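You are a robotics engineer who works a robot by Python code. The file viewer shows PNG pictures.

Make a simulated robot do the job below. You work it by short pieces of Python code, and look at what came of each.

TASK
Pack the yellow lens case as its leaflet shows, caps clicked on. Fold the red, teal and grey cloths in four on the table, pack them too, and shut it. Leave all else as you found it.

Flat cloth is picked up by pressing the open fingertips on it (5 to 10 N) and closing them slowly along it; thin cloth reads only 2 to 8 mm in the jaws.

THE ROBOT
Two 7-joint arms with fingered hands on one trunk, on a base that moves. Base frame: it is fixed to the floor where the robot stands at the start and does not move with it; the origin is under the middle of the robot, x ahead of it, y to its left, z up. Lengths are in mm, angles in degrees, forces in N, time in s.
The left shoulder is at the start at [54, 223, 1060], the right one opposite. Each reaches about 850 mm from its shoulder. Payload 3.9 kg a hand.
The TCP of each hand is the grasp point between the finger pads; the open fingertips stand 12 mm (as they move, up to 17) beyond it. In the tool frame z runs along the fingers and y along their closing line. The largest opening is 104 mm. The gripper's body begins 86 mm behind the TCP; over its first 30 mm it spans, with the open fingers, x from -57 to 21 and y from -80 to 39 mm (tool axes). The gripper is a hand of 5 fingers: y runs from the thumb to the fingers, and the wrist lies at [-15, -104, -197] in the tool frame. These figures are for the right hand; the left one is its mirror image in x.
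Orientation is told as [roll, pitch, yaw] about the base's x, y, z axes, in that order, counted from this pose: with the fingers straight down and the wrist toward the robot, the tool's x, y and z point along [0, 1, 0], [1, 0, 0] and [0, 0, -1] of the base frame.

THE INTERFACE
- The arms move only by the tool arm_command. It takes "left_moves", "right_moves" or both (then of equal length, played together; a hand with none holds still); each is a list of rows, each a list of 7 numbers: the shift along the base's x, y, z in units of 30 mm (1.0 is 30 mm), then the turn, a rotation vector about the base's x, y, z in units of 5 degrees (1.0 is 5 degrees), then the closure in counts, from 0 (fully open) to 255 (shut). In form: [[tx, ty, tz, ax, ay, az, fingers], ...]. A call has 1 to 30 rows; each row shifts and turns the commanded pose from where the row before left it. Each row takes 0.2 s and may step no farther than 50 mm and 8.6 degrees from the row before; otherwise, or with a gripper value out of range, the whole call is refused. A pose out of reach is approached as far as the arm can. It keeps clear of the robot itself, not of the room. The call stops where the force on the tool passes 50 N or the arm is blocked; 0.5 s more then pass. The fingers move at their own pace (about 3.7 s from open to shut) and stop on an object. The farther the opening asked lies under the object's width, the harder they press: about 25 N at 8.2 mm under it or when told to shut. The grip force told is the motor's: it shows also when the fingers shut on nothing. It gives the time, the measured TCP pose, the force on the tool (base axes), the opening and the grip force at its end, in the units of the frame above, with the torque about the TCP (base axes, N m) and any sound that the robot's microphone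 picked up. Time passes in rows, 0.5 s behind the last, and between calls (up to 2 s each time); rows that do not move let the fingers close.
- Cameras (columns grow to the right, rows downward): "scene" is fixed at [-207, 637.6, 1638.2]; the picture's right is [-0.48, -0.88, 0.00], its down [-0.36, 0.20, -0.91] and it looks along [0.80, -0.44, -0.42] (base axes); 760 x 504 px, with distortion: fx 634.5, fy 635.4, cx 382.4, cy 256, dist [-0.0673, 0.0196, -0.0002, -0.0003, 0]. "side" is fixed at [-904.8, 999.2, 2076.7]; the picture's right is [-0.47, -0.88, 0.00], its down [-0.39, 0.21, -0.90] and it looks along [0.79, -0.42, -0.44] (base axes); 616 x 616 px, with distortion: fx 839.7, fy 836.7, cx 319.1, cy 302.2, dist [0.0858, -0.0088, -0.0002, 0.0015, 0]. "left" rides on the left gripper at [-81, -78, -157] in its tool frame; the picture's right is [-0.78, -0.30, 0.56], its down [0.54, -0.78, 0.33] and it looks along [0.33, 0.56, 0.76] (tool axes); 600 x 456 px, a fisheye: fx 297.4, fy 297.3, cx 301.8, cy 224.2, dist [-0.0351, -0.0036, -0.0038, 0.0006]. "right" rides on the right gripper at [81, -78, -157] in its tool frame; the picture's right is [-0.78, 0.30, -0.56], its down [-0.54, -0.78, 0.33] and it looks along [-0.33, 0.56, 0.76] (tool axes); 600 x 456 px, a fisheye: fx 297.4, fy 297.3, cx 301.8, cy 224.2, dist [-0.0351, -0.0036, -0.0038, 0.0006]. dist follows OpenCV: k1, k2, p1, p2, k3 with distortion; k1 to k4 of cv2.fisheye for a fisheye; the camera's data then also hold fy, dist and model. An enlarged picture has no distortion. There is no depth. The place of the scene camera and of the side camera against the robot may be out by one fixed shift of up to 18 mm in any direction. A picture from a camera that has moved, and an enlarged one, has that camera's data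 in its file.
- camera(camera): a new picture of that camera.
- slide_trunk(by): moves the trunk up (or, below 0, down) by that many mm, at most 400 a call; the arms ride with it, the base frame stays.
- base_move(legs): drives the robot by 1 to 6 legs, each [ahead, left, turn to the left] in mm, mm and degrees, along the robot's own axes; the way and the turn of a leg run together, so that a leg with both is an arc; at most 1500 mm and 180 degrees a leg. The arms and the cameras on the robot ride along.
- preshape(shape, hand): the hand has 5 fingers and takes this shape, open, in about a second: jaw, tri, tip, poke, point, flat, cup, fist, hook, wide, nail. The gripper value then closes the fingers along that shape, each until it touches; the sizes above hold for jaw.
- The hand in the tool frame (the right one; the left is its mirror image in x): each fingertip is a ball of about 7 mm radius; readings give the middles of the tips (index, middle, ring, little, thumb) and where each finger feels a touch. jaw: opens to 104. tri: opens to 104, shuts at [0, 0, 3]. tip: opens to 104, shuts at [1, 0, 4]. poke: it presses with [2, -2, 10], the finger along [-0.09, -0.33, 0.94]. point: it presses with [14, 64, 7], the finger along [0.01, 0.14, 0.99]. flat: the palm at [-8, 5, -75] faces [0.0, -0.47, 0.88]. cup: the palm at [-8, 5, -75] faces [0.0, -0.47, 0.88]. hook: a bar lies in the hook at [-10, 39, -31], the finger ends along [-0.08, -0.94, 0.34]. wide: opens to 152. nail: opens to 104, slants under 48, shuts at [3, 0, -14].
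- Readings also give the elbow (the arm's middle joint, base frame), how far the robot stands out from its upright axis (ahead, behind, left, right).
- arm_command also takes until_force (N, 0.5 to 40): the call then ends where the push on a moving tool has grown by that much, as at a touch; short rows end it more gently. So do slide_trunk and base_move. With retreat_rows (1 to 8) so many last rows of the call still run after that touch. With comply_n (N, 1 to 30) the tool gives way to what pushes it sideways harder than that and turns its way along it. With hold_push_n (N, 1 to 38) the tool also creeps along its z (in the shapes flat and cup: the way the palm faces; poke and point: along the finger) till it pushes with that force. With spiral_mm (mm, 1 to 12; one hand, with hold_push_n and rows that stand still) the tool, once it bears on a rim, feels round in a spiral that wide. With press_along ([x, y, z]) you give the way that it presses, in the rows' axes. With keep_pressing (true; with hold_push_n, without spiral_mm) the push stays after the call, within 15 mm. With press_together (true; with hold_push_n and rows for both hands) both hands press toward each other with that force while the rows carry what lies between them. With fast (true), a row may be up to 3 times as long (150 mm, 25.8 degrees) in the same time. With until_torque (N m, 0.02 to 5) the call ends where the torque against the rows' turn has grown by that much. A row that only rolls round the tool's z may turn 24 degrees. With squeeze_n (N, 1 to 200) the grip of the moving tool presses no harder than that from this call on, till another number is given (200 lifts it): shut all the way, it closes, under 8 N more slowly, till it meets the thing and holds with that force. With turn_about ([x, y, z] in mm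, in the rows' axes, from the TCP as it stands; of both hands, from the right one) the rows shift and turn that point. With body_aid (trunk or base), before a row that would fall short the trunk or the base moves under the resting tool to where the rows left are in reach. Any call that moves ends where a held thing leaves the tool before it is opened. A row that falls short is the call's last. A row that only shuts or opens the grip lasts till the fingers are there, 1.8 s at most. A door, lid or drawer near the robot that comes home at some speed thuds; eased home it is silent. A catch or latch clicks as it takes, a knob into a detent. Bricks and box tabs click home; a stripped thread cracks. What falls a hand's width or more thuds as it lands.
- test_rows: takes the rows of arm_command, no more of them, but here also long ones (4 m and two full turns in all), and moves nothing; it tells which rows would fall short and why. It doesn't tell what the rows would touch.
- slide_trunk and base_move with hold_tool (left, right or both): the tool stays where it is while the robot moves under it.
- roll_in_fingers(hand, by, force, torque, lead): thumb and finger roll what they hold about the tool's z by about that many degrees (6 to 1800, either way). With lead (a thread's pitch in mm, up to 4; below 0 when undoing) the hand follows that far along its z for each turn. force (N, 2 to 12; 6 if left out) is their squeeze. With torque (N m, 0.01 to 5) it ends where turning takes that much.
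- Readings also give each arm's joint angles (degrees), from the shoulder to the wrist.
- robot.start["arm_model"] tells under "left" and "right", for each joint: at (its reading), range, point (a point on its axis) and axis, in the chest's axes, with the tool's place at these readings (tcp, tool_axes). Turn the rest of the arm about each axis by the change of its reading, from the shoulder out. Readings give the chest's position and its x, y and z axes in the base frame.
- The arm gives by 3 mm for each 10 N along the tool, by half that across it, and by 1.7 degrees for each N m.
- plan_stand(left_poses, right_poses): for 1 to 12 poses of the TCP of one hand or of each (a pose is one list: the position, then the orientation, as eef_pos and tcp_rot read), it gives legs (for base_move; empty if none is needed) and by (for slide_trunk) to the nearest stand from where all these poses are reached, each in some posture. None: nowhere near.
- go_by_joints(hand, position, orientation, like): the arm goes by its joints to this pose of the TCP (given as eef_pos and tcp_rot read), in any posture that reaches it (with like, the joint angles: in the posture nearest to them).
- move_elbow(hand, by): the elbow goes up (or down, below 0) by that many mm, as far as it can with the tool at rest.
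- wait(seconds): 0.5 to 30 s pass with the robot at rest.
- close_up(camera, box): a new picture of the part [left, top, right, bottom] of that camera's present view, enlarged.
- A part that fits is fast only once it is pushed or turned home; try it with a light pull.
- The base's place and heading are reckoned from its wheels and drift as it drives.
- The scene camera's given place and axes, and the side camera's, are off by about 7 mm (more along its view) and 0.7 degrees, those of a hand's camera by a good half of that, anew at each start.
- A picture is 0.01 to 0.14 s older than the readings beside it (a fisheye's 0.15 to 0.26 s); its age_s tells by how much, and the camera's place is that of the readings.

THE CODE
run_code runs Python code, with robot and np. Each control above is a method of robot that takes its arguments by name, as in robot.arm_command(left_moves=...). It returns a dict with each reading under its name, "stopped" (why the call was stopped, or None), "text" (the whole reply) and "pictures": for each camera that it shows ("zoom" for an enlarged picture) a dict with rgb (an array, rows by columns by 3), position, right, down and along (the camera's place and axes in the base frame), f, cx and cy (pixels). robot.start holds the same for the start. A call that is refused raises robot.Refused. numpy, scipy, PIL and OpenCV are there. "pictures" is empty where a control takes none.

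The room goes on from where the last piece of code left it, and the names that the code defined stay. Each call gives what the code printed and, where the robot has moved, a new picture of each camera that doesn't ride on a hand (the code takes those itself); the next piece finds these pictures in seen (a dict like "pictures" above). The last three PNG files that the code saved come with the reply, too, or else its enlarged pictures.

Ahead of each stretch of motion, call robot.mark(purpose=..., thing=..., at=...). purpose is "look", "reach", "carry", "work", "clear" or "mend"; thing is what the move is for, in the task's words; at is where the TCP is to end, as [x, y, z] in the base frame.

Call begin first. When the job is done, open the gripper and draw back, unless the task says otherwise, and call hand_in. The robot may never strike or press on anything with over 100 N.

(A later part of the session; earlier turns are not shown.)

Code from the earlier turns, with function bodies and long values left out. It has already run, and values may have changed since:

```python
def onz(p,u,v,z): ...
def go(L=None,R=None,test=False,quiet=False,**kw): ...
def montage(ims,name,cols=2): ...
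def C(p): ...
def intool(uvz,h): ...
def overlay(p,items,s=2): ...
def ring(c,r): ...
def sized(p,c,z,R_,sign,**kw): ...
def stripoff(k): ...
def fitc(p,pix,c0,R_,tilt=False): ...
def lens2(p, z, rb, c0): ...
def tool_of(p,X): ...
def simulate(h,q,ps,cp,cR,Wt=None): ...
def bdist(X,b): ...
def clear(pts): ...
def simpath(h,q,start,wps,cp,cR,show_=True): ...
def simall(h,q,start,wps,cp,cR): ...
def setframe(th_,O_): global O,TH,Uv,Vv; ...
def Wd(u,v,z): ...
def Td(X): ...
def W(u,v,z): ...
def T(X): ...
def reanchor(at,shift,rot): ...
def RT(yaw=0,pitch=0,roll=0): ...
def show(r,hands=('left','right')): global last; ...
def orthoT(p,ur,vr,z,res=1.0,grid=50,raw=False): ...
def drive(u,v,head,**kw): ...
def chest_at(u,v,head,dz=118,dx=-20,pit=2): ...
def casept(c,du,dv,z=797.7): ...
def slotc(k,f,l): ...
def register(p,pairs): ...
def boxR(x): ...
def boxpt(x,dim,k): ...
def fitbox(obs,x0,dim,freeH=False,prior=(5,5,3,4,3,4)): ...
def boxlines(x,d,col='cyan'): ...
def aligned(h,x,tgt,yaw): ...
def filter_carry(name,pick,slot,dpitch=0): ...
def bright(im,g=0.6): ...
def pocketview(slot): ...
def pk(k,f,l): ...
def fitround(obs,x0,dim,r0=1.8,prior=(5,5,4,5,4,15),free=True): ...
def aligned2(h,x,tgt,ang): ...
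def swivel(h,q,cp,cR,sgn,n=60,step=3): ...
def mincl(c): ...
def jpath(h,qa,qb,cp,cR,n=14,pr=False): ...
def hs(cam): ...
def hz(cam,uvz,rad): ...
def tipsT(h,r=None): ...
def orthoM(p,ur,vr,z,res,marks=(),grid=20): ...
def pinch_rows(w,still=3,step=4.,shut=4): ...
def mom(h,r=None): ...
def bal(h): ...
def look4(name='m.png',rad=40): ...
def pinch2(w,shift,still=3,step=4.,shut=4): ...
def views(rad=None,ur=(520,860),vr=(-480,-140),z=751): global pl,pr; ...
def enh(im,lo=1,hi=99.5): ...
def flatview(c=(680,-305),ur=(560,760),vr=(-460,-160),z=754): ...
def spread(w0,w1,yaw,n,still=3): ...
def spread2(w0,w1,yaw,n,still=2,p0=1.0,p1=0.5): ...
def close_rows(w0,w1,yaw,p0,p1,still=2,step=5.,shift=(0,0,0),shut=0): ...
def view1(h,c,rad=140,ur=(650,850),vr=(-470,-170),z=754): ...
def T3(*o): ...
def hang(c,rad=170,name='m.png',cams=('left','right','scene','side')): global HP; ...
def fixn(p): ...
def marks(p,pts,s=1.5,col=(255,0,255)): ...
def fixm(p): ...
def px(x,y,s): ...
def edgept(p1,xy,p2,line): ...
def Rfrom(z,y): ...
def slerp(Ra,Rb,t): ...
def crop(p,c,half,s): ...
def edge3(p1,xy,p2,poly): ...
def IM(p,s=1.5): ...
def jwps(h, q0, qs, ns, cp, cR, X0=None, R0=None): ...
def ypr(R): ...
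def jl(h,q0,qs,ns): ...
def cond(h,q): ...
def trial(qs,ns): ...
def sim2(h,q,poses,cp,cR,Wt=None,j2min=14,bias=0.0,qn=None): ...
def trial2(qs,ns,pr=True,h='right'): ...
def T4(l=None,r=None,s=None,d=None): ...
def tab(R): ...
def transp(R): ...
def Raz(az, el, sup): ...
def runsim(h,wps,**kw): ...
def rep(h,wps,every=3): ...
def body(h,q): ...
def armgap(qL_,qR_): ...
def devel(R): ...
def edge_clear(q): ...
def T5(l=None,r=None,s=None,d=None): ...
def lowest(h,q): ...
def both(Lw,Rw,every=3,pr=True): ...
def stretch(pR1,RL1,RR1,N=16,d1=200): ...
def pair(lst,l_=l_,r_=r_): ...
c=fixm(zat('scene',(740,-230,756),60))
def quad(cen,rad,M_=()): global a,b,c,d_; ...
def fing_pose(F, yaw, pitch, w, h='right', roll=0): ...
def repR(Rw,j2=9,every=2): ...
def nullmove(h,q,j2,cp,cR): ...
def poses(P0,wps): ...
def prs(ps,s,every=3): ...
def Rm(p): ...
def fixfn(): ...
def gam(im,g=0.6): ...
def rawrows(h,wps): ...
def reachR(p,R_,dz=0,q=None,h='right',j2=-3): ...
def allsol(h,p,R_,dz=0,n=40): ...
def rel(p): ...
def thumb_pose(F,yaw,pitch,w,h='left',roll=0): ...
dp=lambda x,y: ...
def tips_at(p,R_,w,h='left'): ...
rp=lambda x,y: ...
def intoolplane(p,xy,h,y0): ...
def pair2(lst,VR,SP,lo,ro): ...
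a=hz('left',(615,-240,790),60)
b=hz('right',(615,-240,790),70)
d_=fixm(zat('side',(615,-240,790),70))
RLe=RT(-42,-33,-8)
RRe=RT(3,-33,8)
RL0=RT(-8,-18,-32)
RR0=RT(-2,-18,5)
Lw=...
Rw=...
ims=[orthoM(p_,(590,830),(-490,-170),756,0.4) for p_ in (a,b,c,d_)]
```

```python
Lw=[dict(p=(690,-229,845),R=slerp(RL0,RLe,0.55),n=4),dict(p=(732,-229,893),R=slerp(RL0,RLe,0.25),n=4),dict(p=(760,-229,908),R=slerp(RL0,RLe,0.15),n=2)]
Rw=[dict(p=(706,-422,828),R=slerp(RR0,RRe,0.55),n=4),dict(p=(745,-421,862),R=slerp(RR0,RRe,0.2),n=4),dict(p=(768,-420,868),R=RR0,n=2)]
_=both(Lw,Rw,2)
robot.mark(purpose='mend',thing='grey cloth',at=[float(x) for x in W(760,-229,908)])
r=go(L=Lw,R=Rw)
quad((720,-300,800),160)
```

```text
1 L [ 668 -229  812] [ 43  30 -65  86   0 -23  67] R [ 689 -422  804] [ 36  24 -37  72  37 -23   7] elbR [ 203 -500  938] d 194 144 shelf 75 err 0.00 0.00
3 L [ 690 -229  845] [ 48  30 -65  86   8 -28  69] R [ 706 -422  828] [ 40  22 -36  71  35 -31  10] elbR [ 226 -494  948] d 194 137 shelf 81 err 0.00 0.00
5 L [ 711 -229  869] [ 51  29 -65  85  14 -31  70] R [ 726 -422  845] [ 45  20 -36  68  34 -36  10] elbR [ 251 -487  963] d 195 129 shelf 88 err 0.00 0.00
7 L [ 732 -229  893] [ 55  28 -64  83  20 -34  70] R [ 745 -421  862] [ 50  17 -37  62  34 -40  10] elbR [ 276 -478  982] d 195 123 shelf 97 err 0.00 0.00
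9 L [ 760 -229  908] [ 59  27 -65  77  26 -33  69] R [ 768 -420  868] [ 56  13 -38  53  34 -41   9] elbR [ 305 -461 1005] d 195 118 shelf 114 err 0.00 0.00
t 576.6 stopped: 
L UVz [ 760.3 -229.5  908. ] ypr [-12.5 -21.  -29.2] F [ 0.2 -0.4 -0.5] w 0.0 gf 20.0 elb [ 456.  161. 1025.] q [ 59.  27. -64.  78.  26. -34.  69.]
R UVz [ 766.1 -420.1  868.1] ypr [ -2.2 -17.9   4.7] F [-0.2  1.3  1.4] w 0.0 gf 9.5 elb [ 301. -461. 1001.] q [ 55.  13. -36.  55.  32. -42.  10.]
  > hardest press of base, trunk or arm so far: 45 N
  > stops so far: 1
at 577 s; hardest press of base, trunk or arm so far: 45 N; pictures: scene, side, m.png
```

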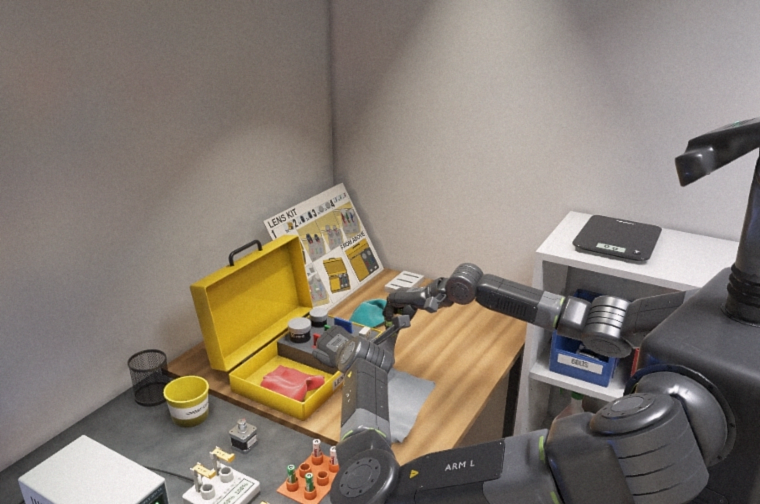

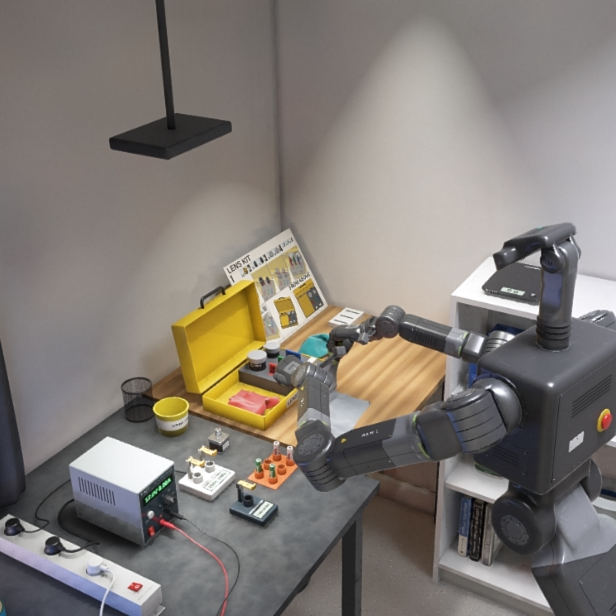

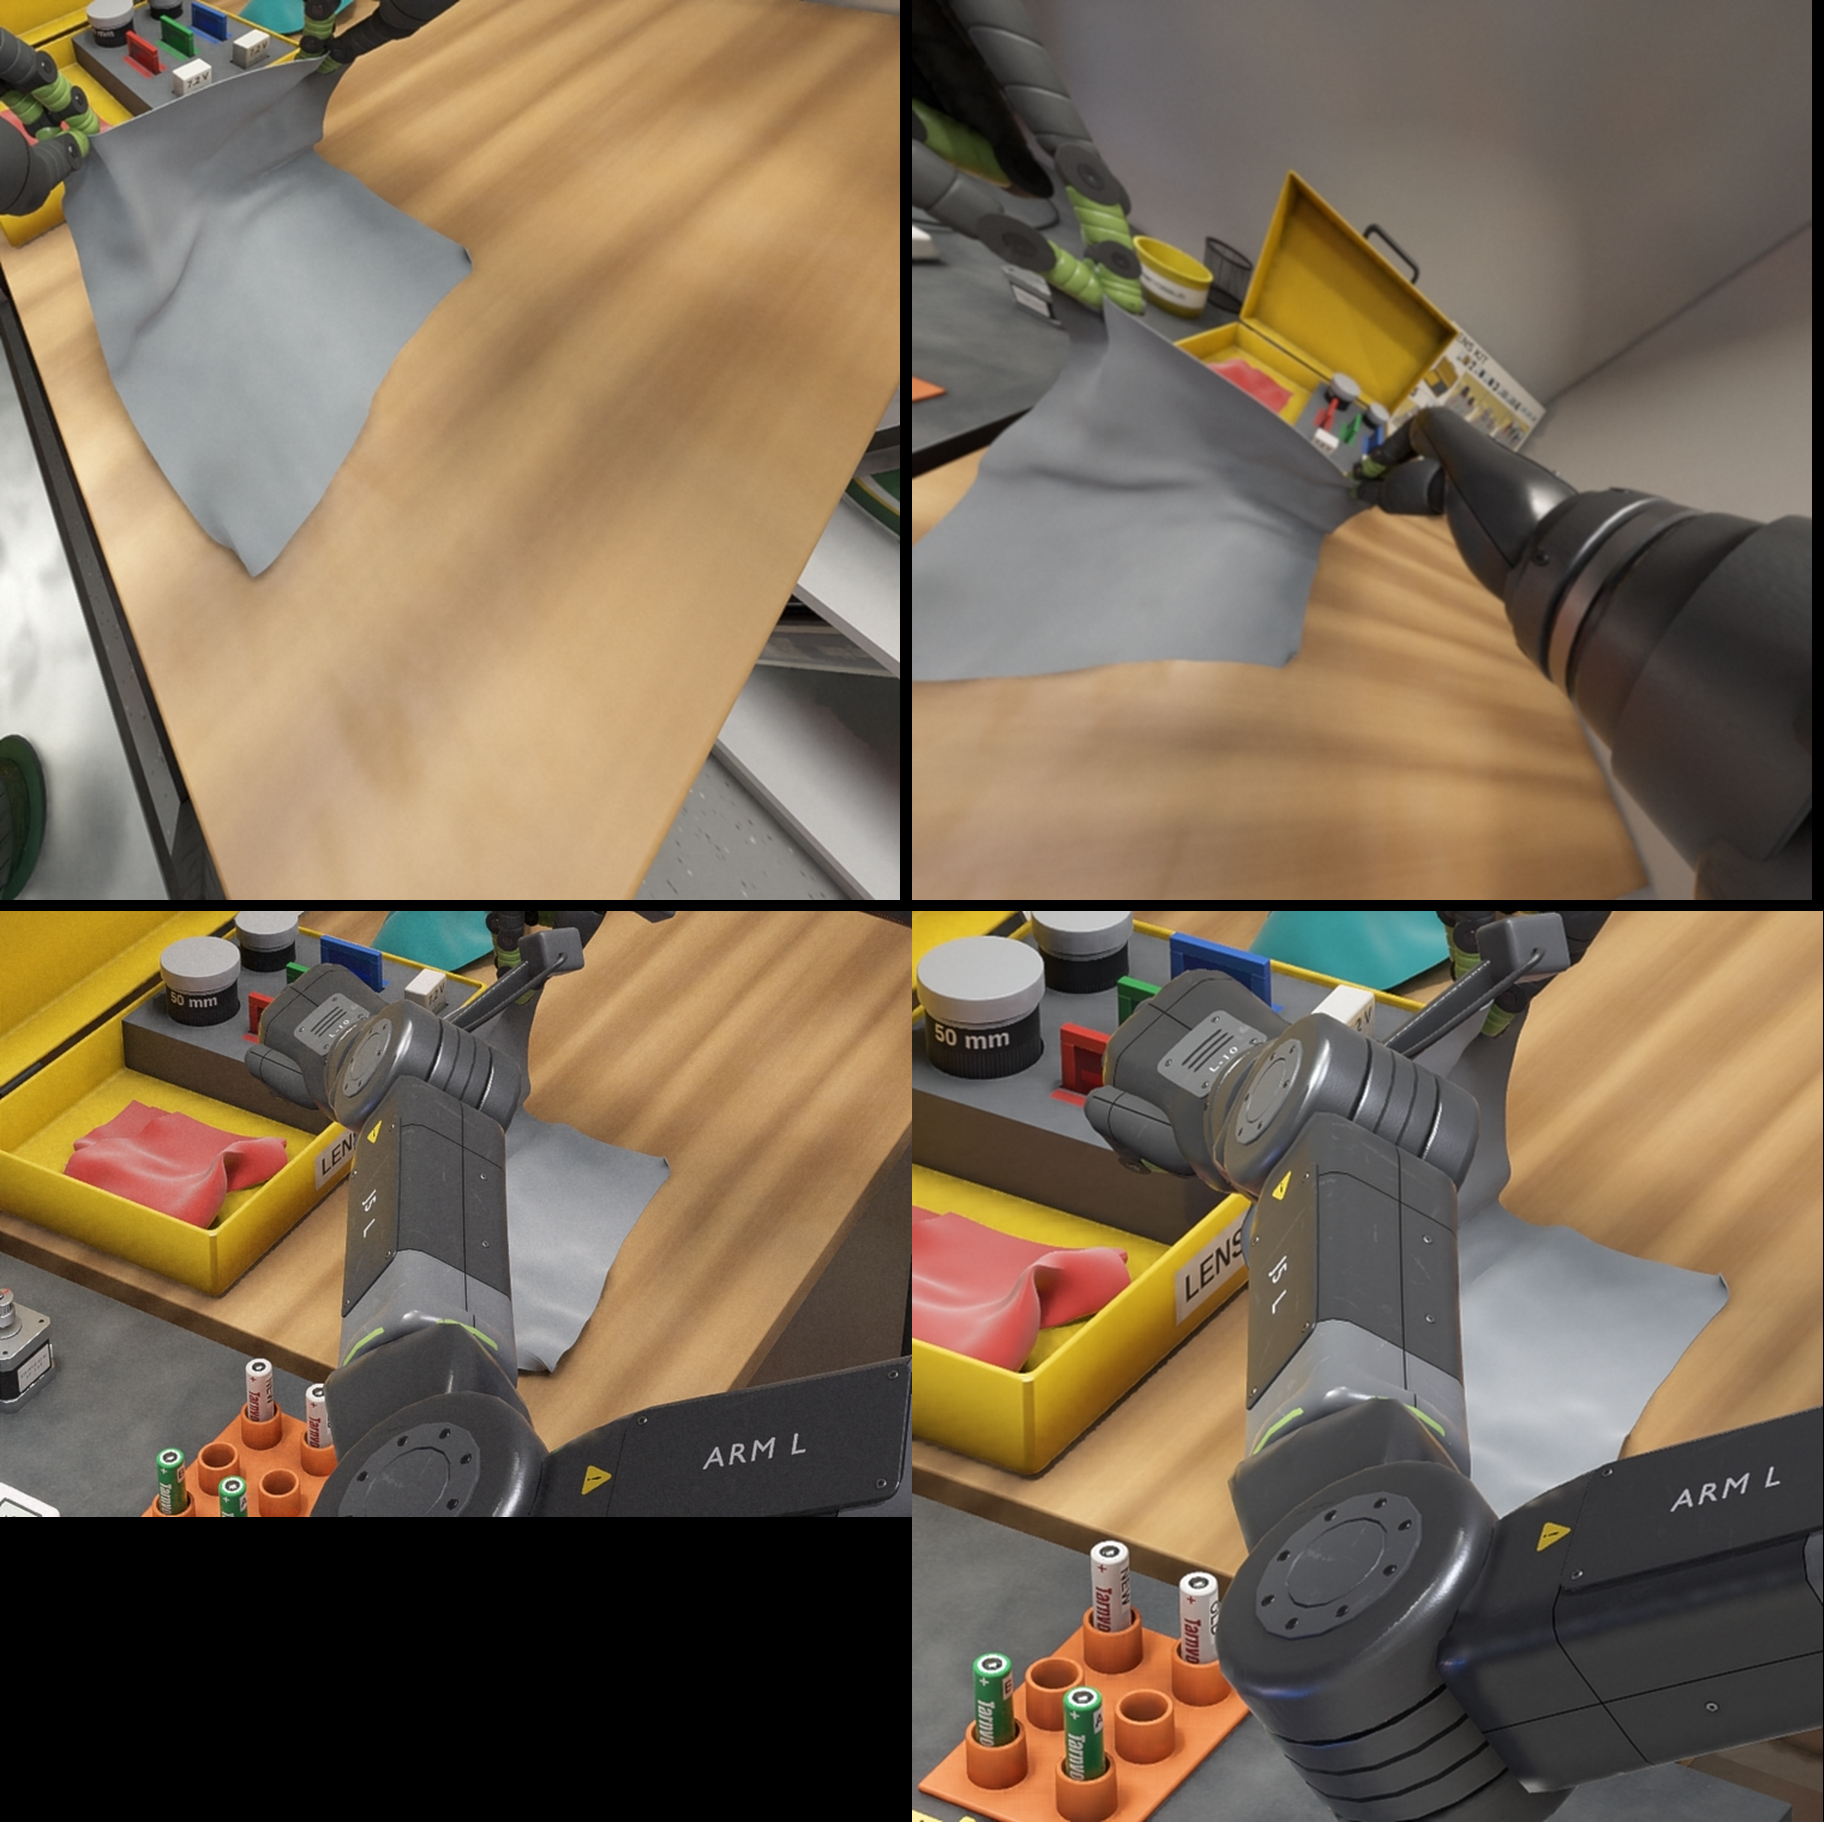

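```python
RLm=slerp(RL0,RLe,0.15)
Lw=[dict(p=(788,-228,878),R=RLm,n=4),dict(p=(812,-227,843),R=RLm,n=4)]
Rw=[dict(p=(780,-420,858),R=RR0,n=4),dict(p=(792,-421,846),R=RR0,n=4)]
_=both(Lw,Rw,2)
robot.mark(purpose='work',thing='grey cloth',at=[float(x) for x in W(812,-227,843)])
r=go(L=Lw,R=Rw)
quad((740,-300,790),160)
ims=[orthoM(p_,(590,830),(-490,-170),752,0.4) for p_ in (a,b)]
montage(ims,'o.png')
```

```text
1 L [ 774 -228  893] [ 59  25 -65  72  27 -30  67] R [ 774 -420  863] [ 57  12 -37  50  34 -40   7] elbR [ 310 -455 1007] d 194 116 shelf 120 err 0.00 0.00
3 L [ 788 -228  878] [ 60  23 -67  66  29 -26  65] R [ 780 -420  858] [ 58  10 -37  46  35 -38   6] elbR [ 316 -450 1012] d 193 114 shelf 125 err 0.00 0.00
5 L [ 800 -227  860] [ 61  21 -69  59  32 -21  63] R [ 786 -420  852] [ 59   9 -37  42  37 -36   3] elbR [ 322 -443 1017] d 194 113 shelf 132 err 0.00 0.00
7 L [ 812 -227  843] [ 62  19 -72  52  36 -16  60] R [ 792 -421  846] [ 60   8 -37  37  39 -33   1] elbR [ 329 -436 1024] d 195 114 shelf 139 err 0.00 0.00
t 579.2 stopped: 
L UVz [ 812.4 -227.7  842.4] ypr [-12.5 -21.  -29.2] F [ 0.1  0.6 -0.3] w 0.0 gf 20.2 elb [ 464.  114. 1027.] q [ 62.  19. -71.  52.  36. -17.  59.]
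R UVz [ 790.3 -421.1  845.3] ypr [ -2.3 -17.9   4.7] F [-0.   0.7  1.1] w 0.0 gf 9.3 elb [ 325. -438. 1020.] q [ 59.   8. -37.  40.  37. -34.   3.]
  > hardest press of base, trunk or arm so far: 45 N
  > stops so far: 1
at 579 s; hardest press of base, trunk or arm so far: 45 N; pictures: scene, side, m.png, o.png
```

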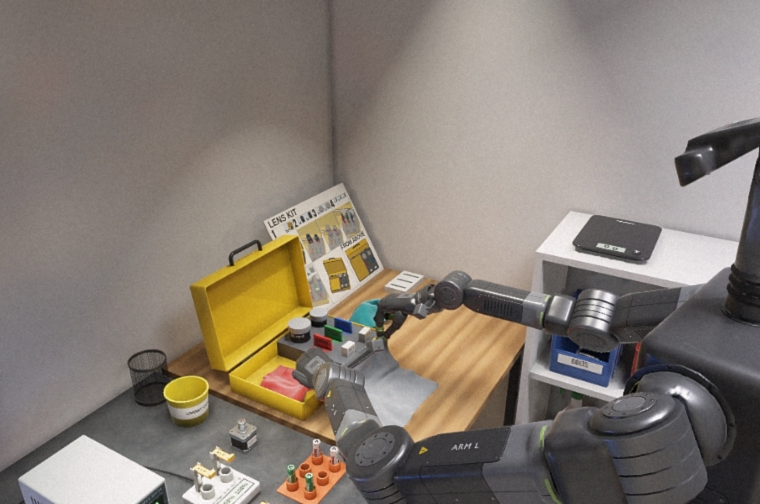

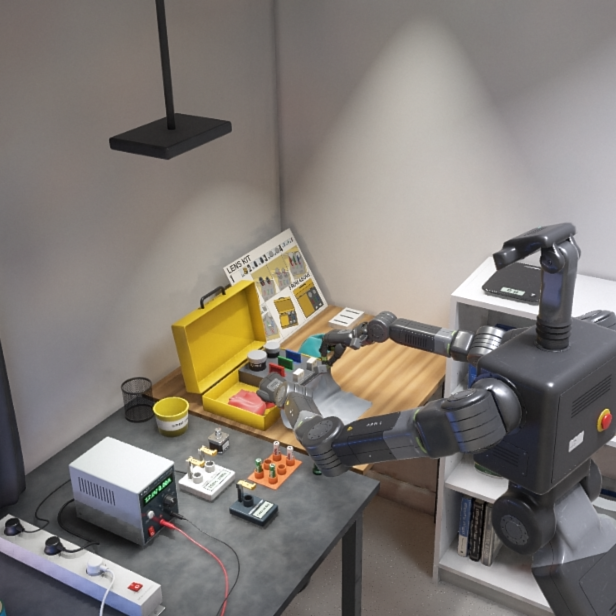

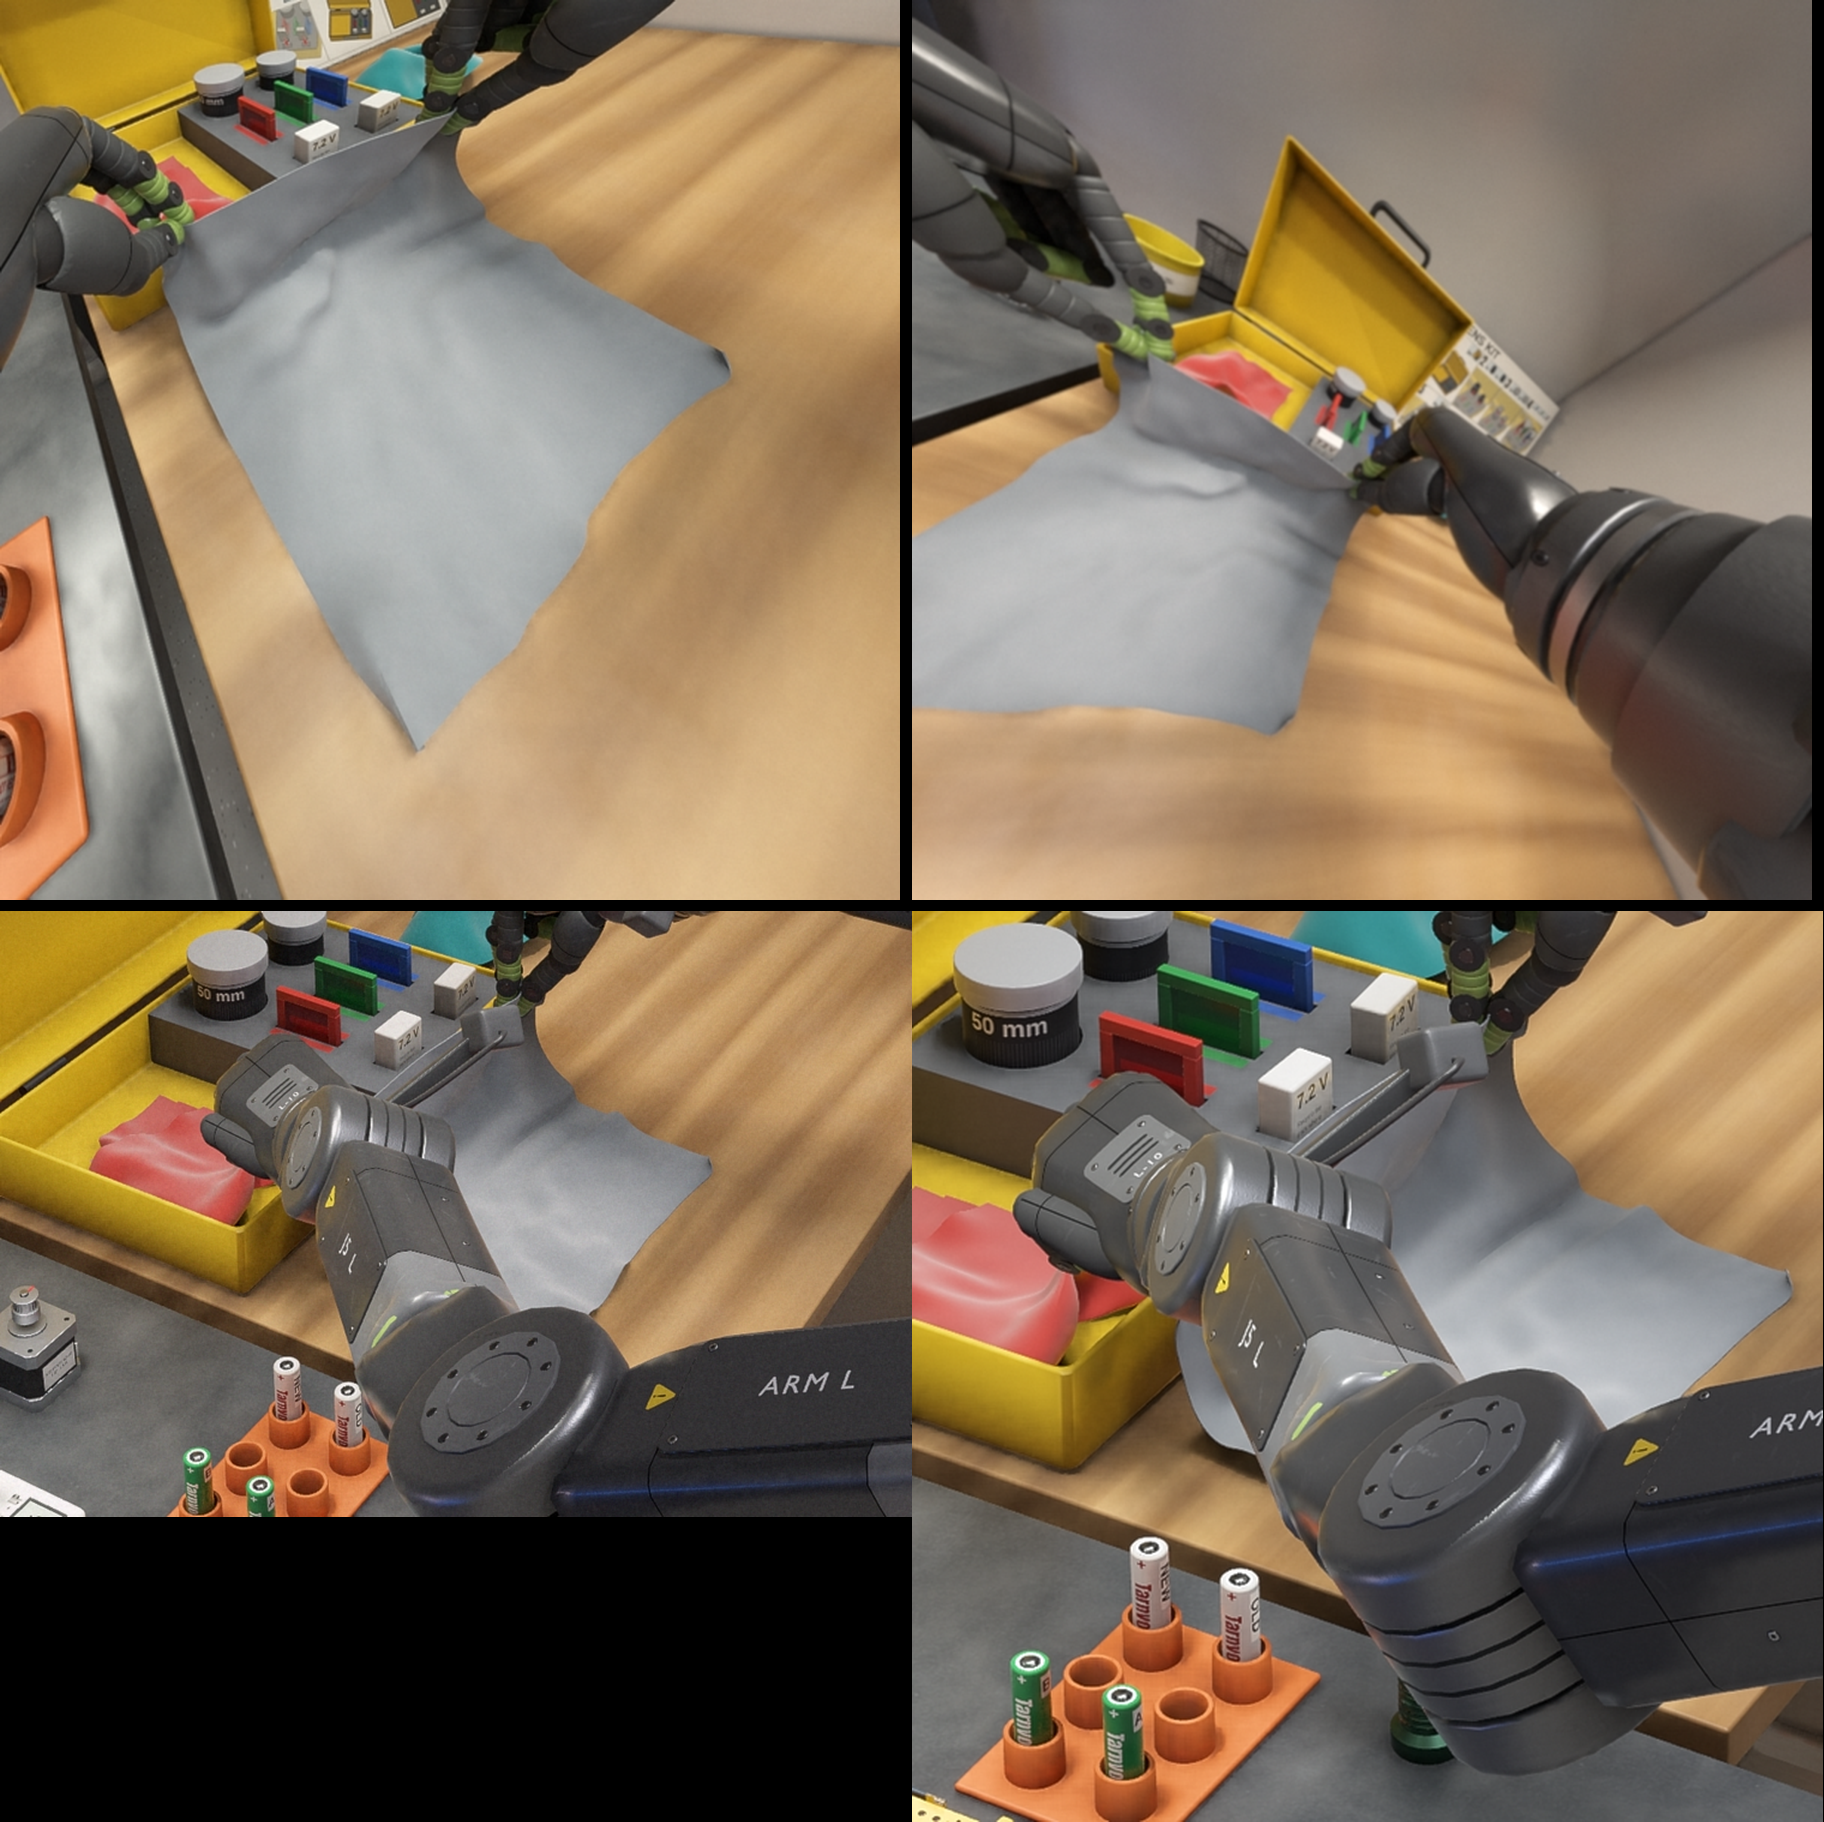

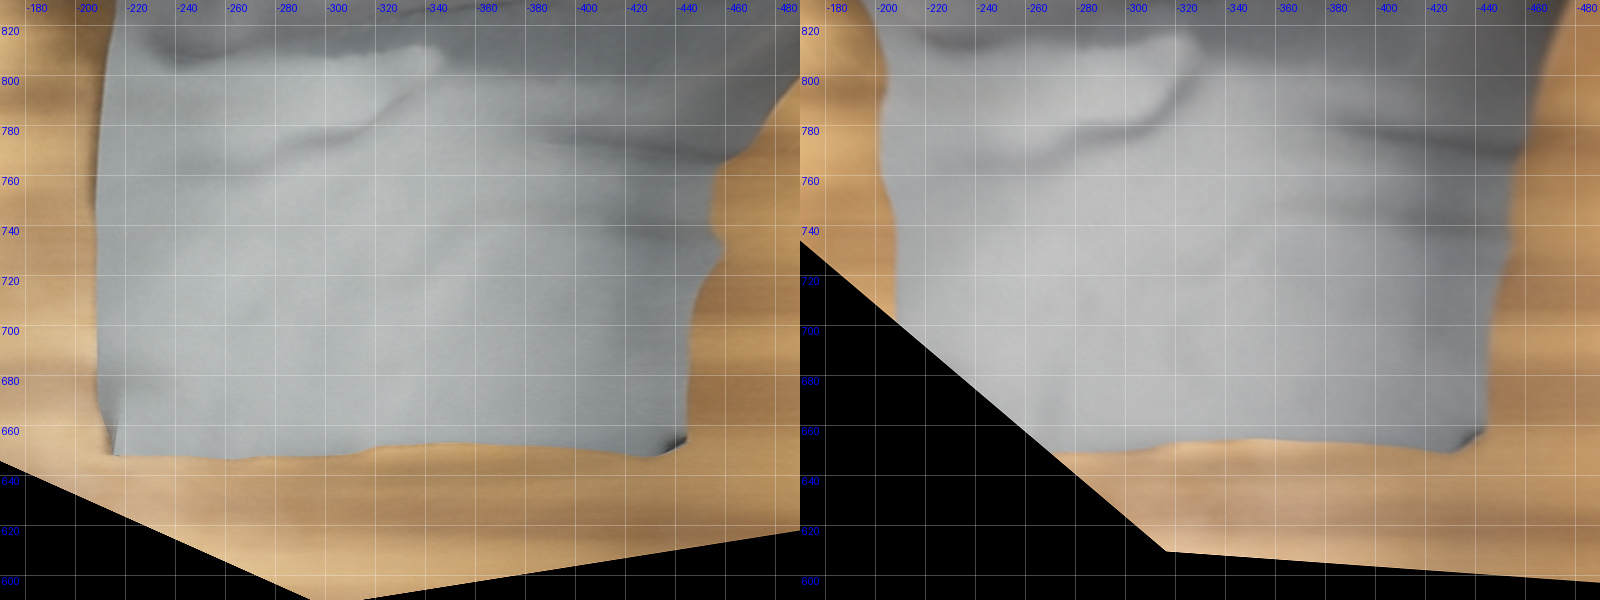

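```python
sl_=lambda t:slerp(RL0,RLe,t); sr_=lambda t:slerp(RR0,RRe,t)
Lw=[dict(p=(790,-228,858),R=sl_(0.15),n=2),dict(p=(764,-229,862),R=sl_(0.25),n=2),dict(p=(734,-230,852),R=sl_(0.4),n=3),dict(p=(705,-231,830),R=sl_(0.6),n=3),dict(p=(682,-231,803),R=sl_(0.82),n=3),dict(p=(664,-231,780),R=sl_(1),n=3)]
Rw=[dict(p=(784,-422,857),R=sr_(0),n=2),dict(p=(766,-423,861),R=sr_(0.12),n=2),dict(p=(739,-424,850),R=sr_(0.3),n=3),dict(p=(711,-425,828),R=sr_(0.55),n=3),dict(p=(688,-425,801),R=sr_(0.8),n=3),dict(p=(671,-425,780),R=sr_(1),n=3)]
_=both(Lw,Rw,2)
robot.mark(purpose='work',thing='grey cloth',at=[float(x) for x in W(664,-231,780)])
r=go(L=Lw[:4],R=Rw[:4])
quad((730,-310,780),150)
```

```text
1 L [ 790 -228  858] [ 58  22 -66  62  29 -23  63] R [ 784 -422  857] [ 59  10 -37  44  36 -37   4] elbR [ 320 -447 1015] d 194 114 shelf 128 err 0.00 0.00
3 L [ 764 -229  862] [ 55  24 -64  71  23 -26  65] R [ 766 -423  861] [ 54  14 -36  54  35 -39   7] elbR [ 298 -464  996] d 194 119 shelf 111 err 0.00 0.00
5 L [ 744 -230  855] [ 53  26 -64  75  19 -26  65] R [ 748 -424  854] [ 50  16 -36  61  35 -38   8] elbR [ 277 -475  978] d 194 124 shelf 100 err 0.00 0.00
7 L [ 724 -230  845] [ 50  27 -63  79  14 -26  64] R [ 730 -424  843] [ 45  19 -35  66  35 -35   8] elbR [ 254 -484  962] d 194 130 shelf 91 err 0.00 0.00
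9 L [ 705 -231  830] [ 47  27 -63  81  10 -24  63] R [ 711 -425  828] [ 40  22 -35  70  36 -31   7] elbR [ 230 -491  948] d 194 137 shelf 84 err 0.00 0.00
11 L [ 690 -231  812] [ 44  28 -64  81   5 -21  62] R [ 696 -425  810] [ 37  23 -35  72  38 -25   5] elbR [ 210 -496  939] d 194 144 shelf 79 err 0.00 0.00
13 L [ 676 -231  795] [ 42  28 -64  81   1 -18  60] R [ 682 -425  794] [ 34  25 -37  72  41 -20   3] elbR [ 194 -502  933] d 194 144 shelf 73 err 0.00 0.00
15 L [ 664 -231  780] [ 40  27 -64  81  -2 -15  59] R [ 671 -425  780] [ 32  27 -39  72  44 -14   1] elbR [ 183 -508  932] d 194 144 shelf 67 err 0.00 0.00
t 581.7 stopped: 
L UVz [ 704.2 -231.9  829.9] ypr [-27.1 -28.5 -19.2] F [ 0.5  0.5 -0.3] w 0.0 gf 19.5 elb [419. 175. 976.] q [ 47.  28. -64.  81.  10. -24.  64.]
R UVz [ 708.7 -425.2  827.8] ypr [  0.7 -26.    6.5] F [-0.5  0.5  1. ] w 0.0 gf 9.2 elb [ 227. -490.  947.] q [ 40.  22. -34.  71.  35. -32.   8.]
  > hardest press of base, trunk or arm so far: 45 N
  > stops so far: 1
at 582 s; hardest press of base, trunk or arm so far: 45 N; pictures: scene, side, m.png
```

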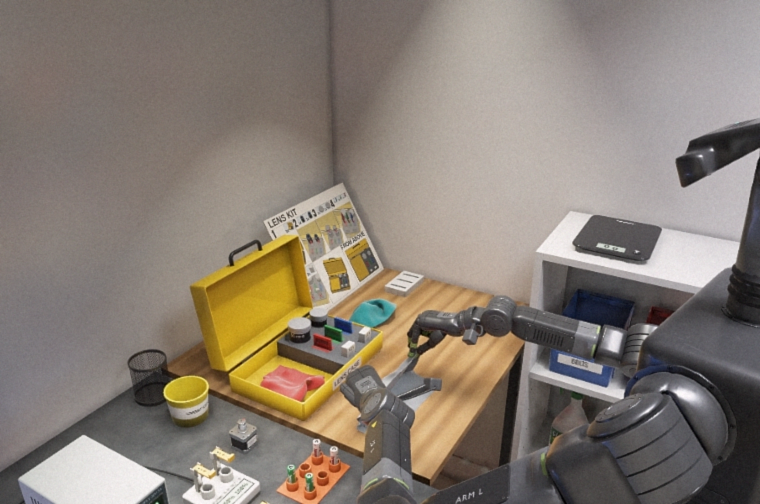

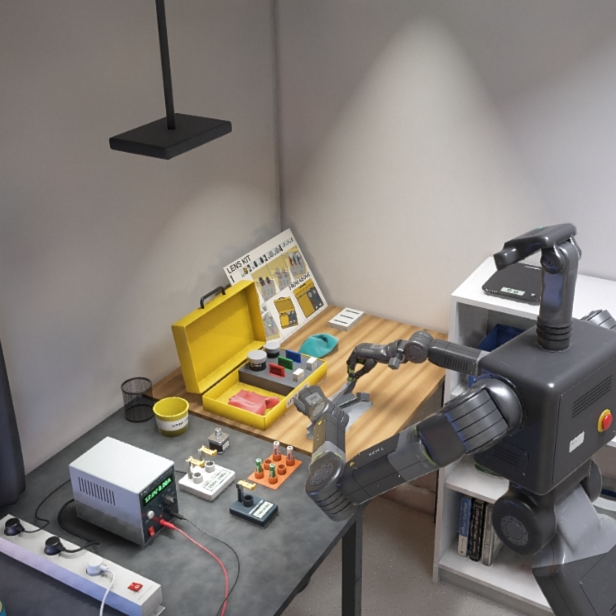

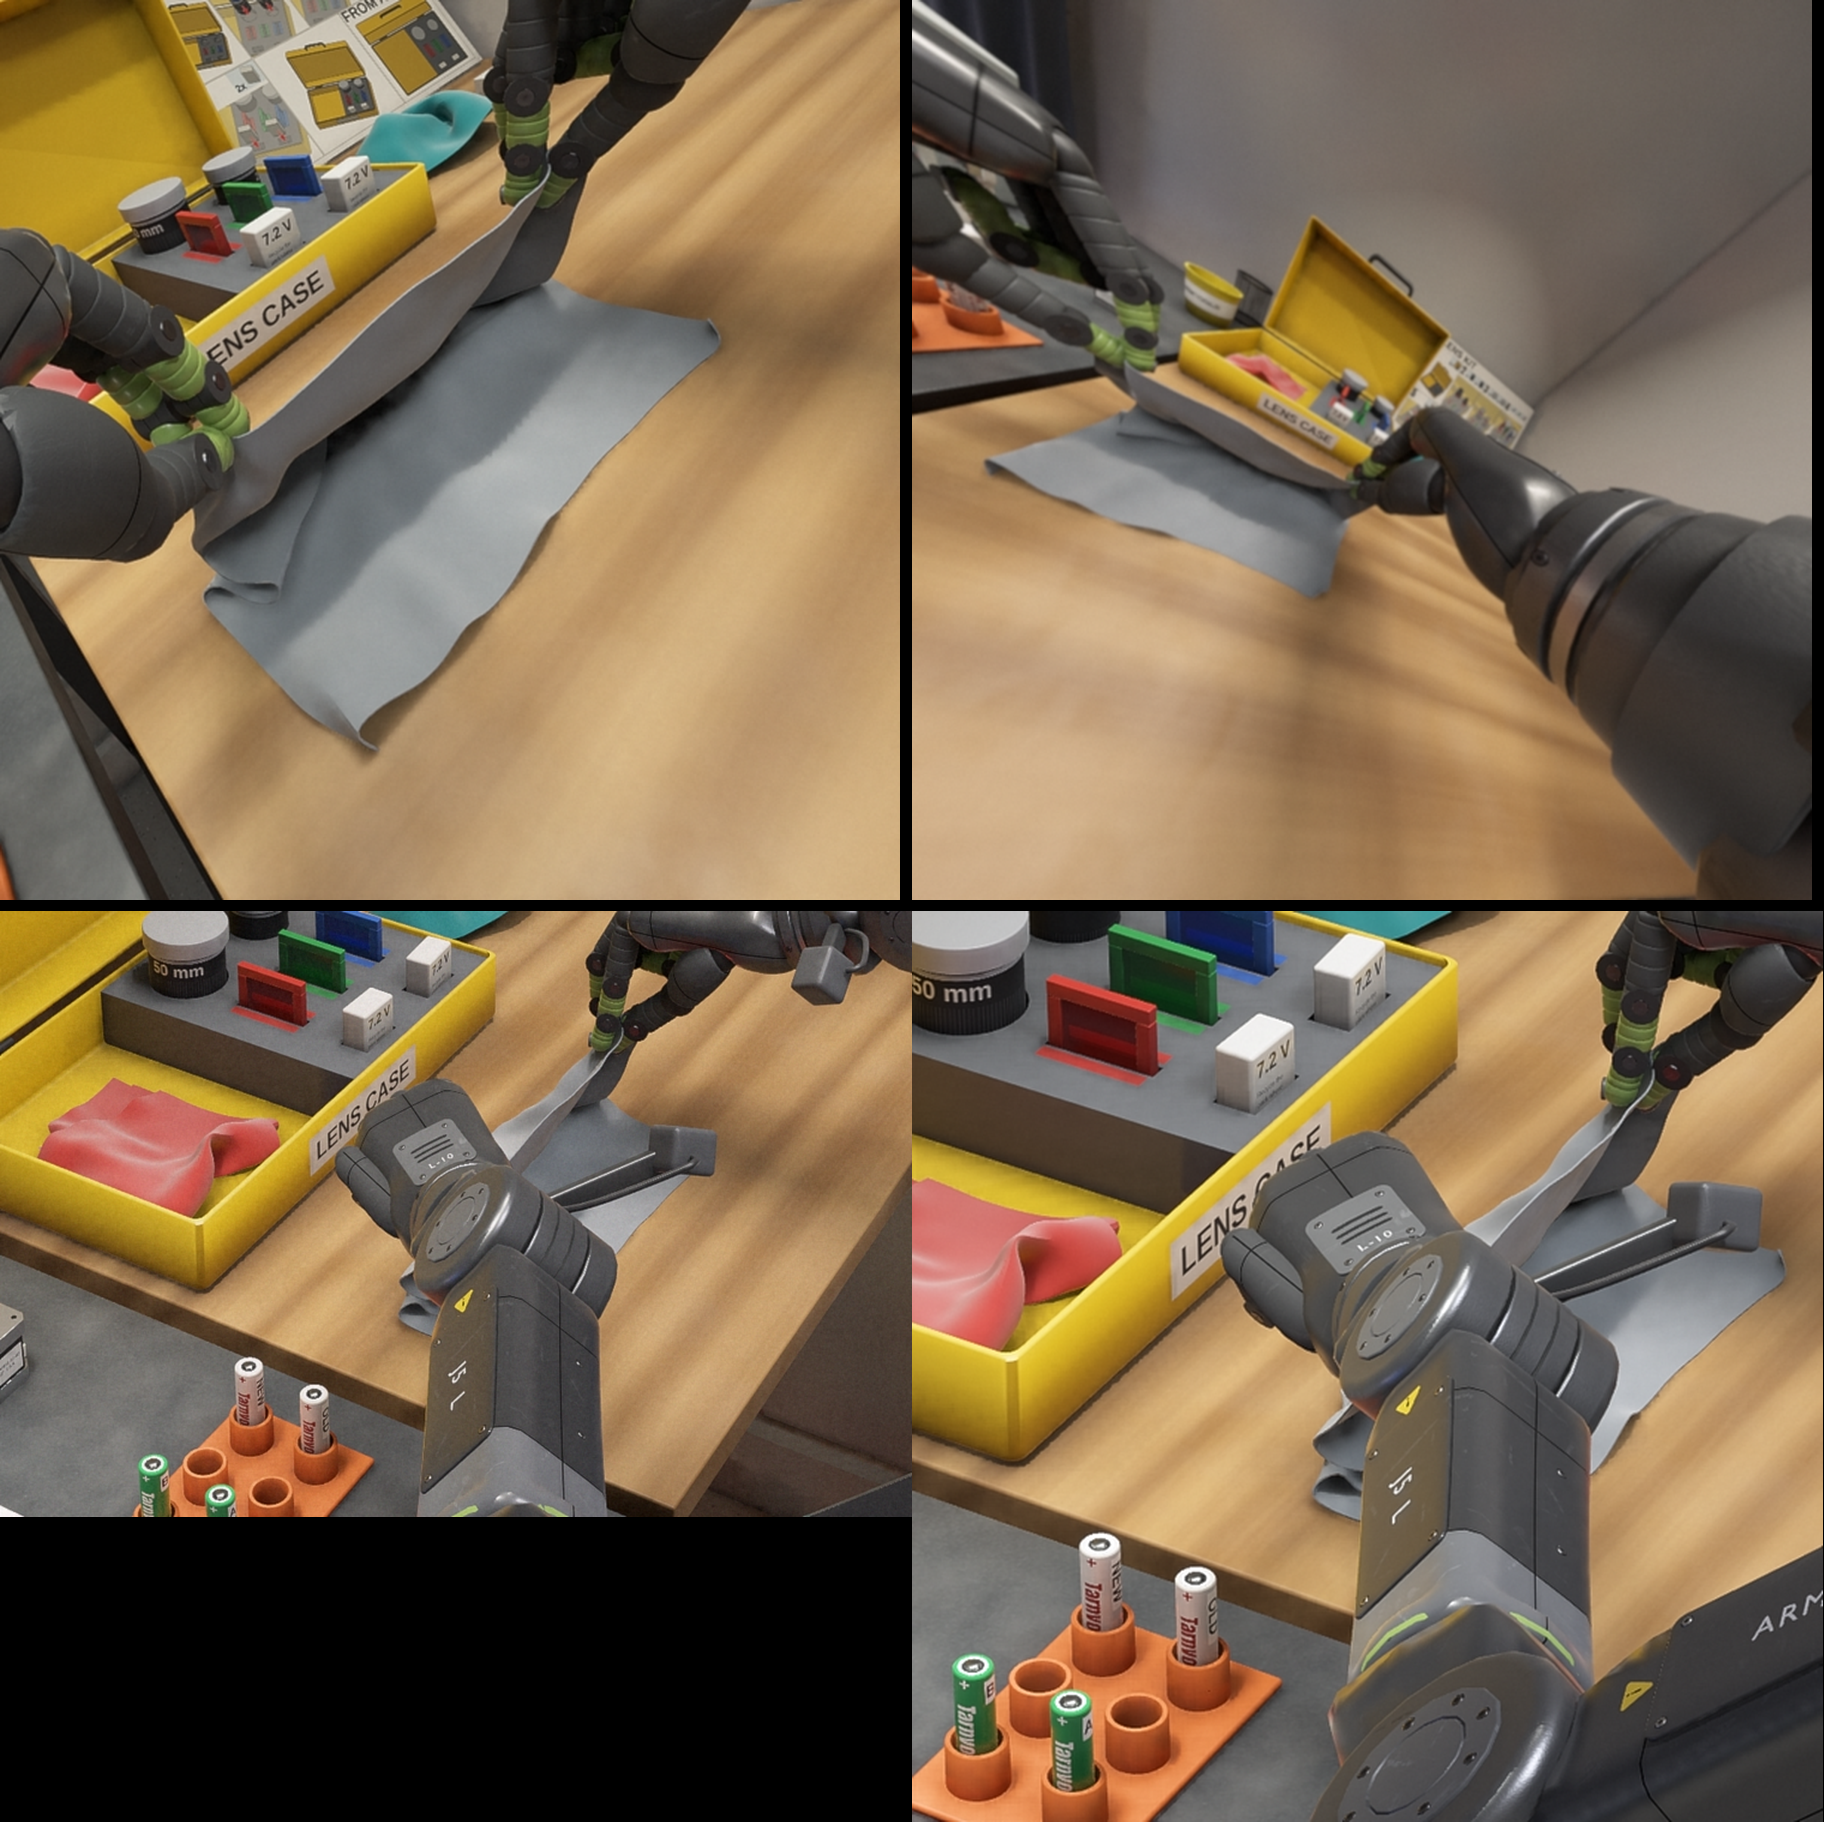

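```python
print('corner',T5(l=(376,750),r=(992,474)))
print('valley1',T5(l=(204,596),r=(1118,415)))
print('mount',T5(l=(278,595),r=(1120,432)))
print('valley2',T(onz(a,*px(194,545,1.5),770)),T5(l=(195,548),s=(401,1277)))
ims=[orthoM(p_,(590,830),(-490,-170),753,0.4) for p_ in (a,b,c,d_)]
montage(ims,'o.png')
```

```text
corner (array([ 649.6, -217.1,  751.6]), [1.1, 1.1])
valley1 (array([ 729.5, -210.2,  755.6]), [1.4, 1.4])
mount (array([ 707.7, -230. ,  758.3]), [2.0, 2.0])
valley2 [ 741.5 -219.2  770. ] (array([ 726.9, -215.9,  779.7]), [2.1, 2.1])
at 582 s; hardest press of base, trunk or arm so far: 45 N; pictures: o.png
```

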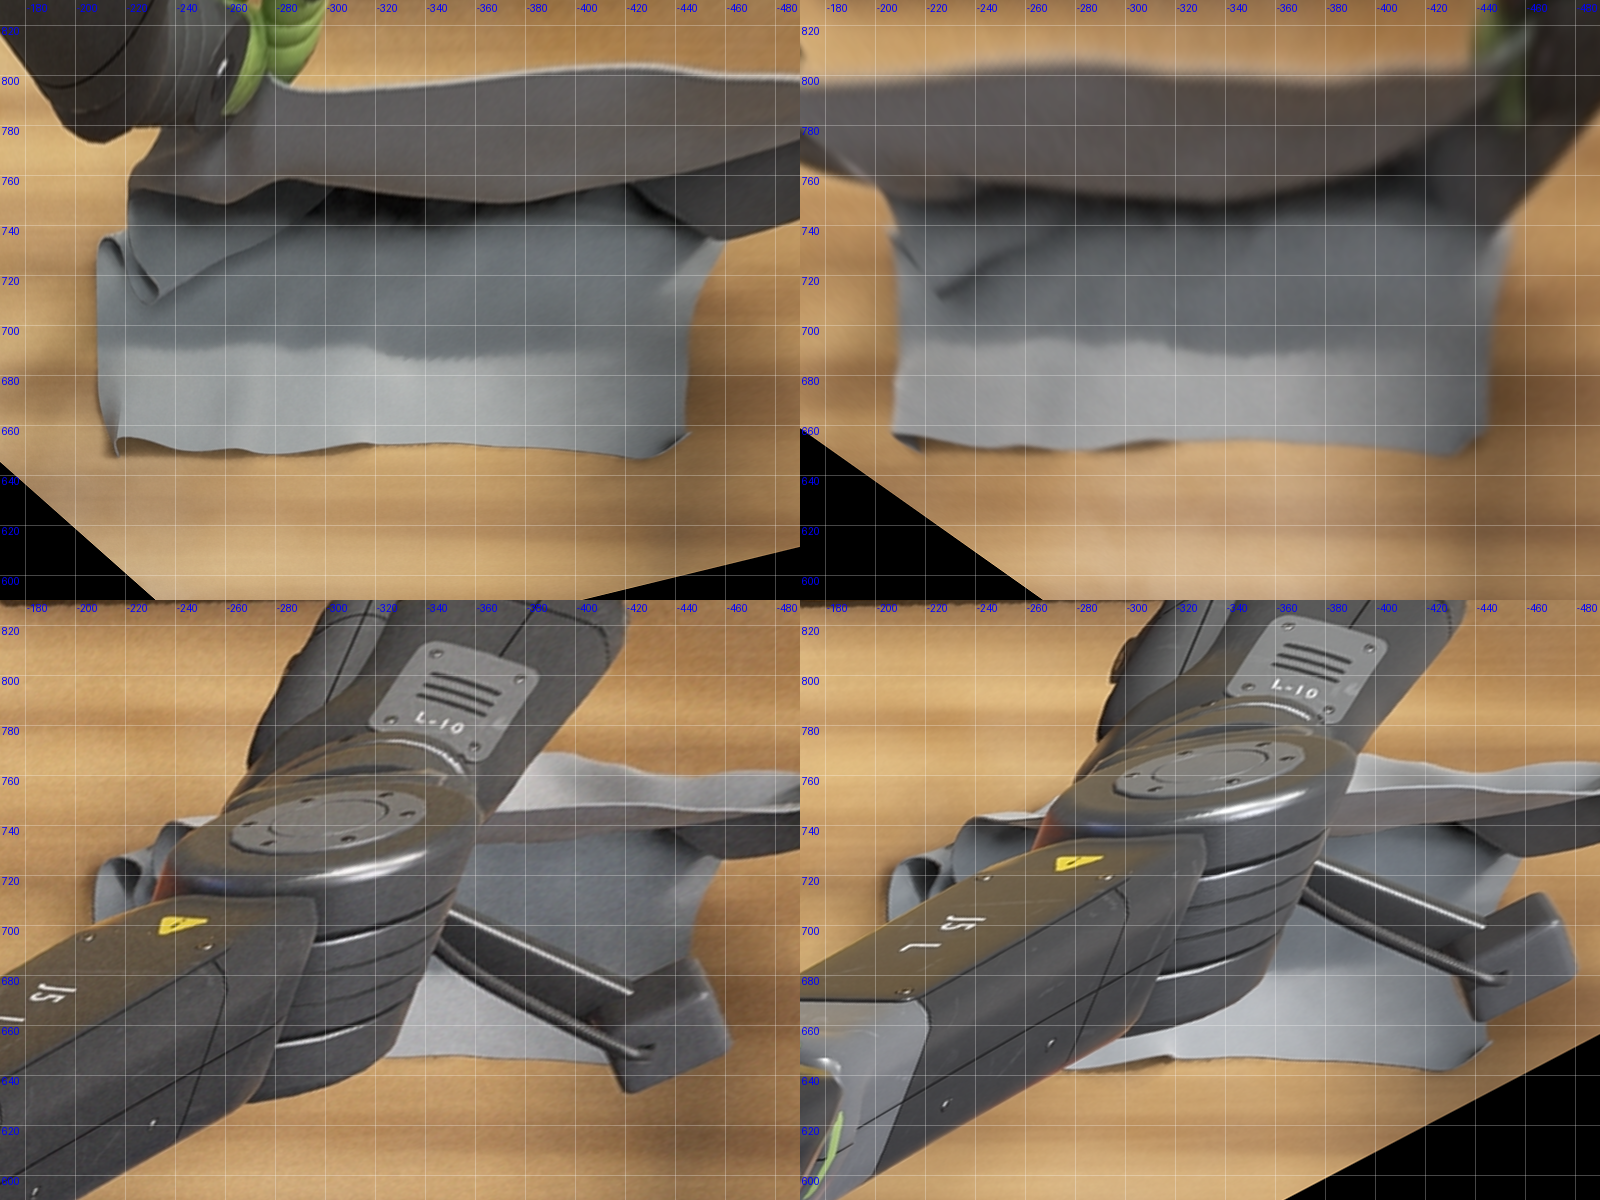

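```python
Lw=[dict(p=(682,-232,803),R=sl_(0.82),n=3),dict(p=(662,-232,779),R=sl_(1),n=3)]
Rw=[dict(p=(688,-425,801),R=sr_(0.8),n=3),dict(p=(669,-425,779),R=sr_(1),n=3)]
r=go(L=Lw,R=Rw)
quad((700,-325,765),150)
ims=[orthoM(p_,(590,830),(-490,-170),756,0.4) for p_ in (a,b,c,d_)]
montage(ims,'o.png')
```

```text
t 584.1 stopped: 
L UVz [ 661.9 -232.7  778.7] ypr [-42.  -33.   -8.2] F [ 0.7  0.5 -0.3] w 0.0 gf 20.0 elb [391. 181. 948.] q [ 39.  27. -63.  81.  -2. -16.  58.]
R UVz [ 667.  -425.1  779.1] ypr [  2.8 -32.7   7.7] F [0.1 0.6 1. ] w 0.0 gf 9.5 elb [ 177. -505.  928.] q [ 31.  27. -38.  74.  42. -15.   2.]
  > hardest press of base, trunk or arm so far: 45 N
  > stops so far: 1
at 584 s; hardest press of base, trunk or arm so far: 45 N; pictures: scene, side, m.png, o.png
```

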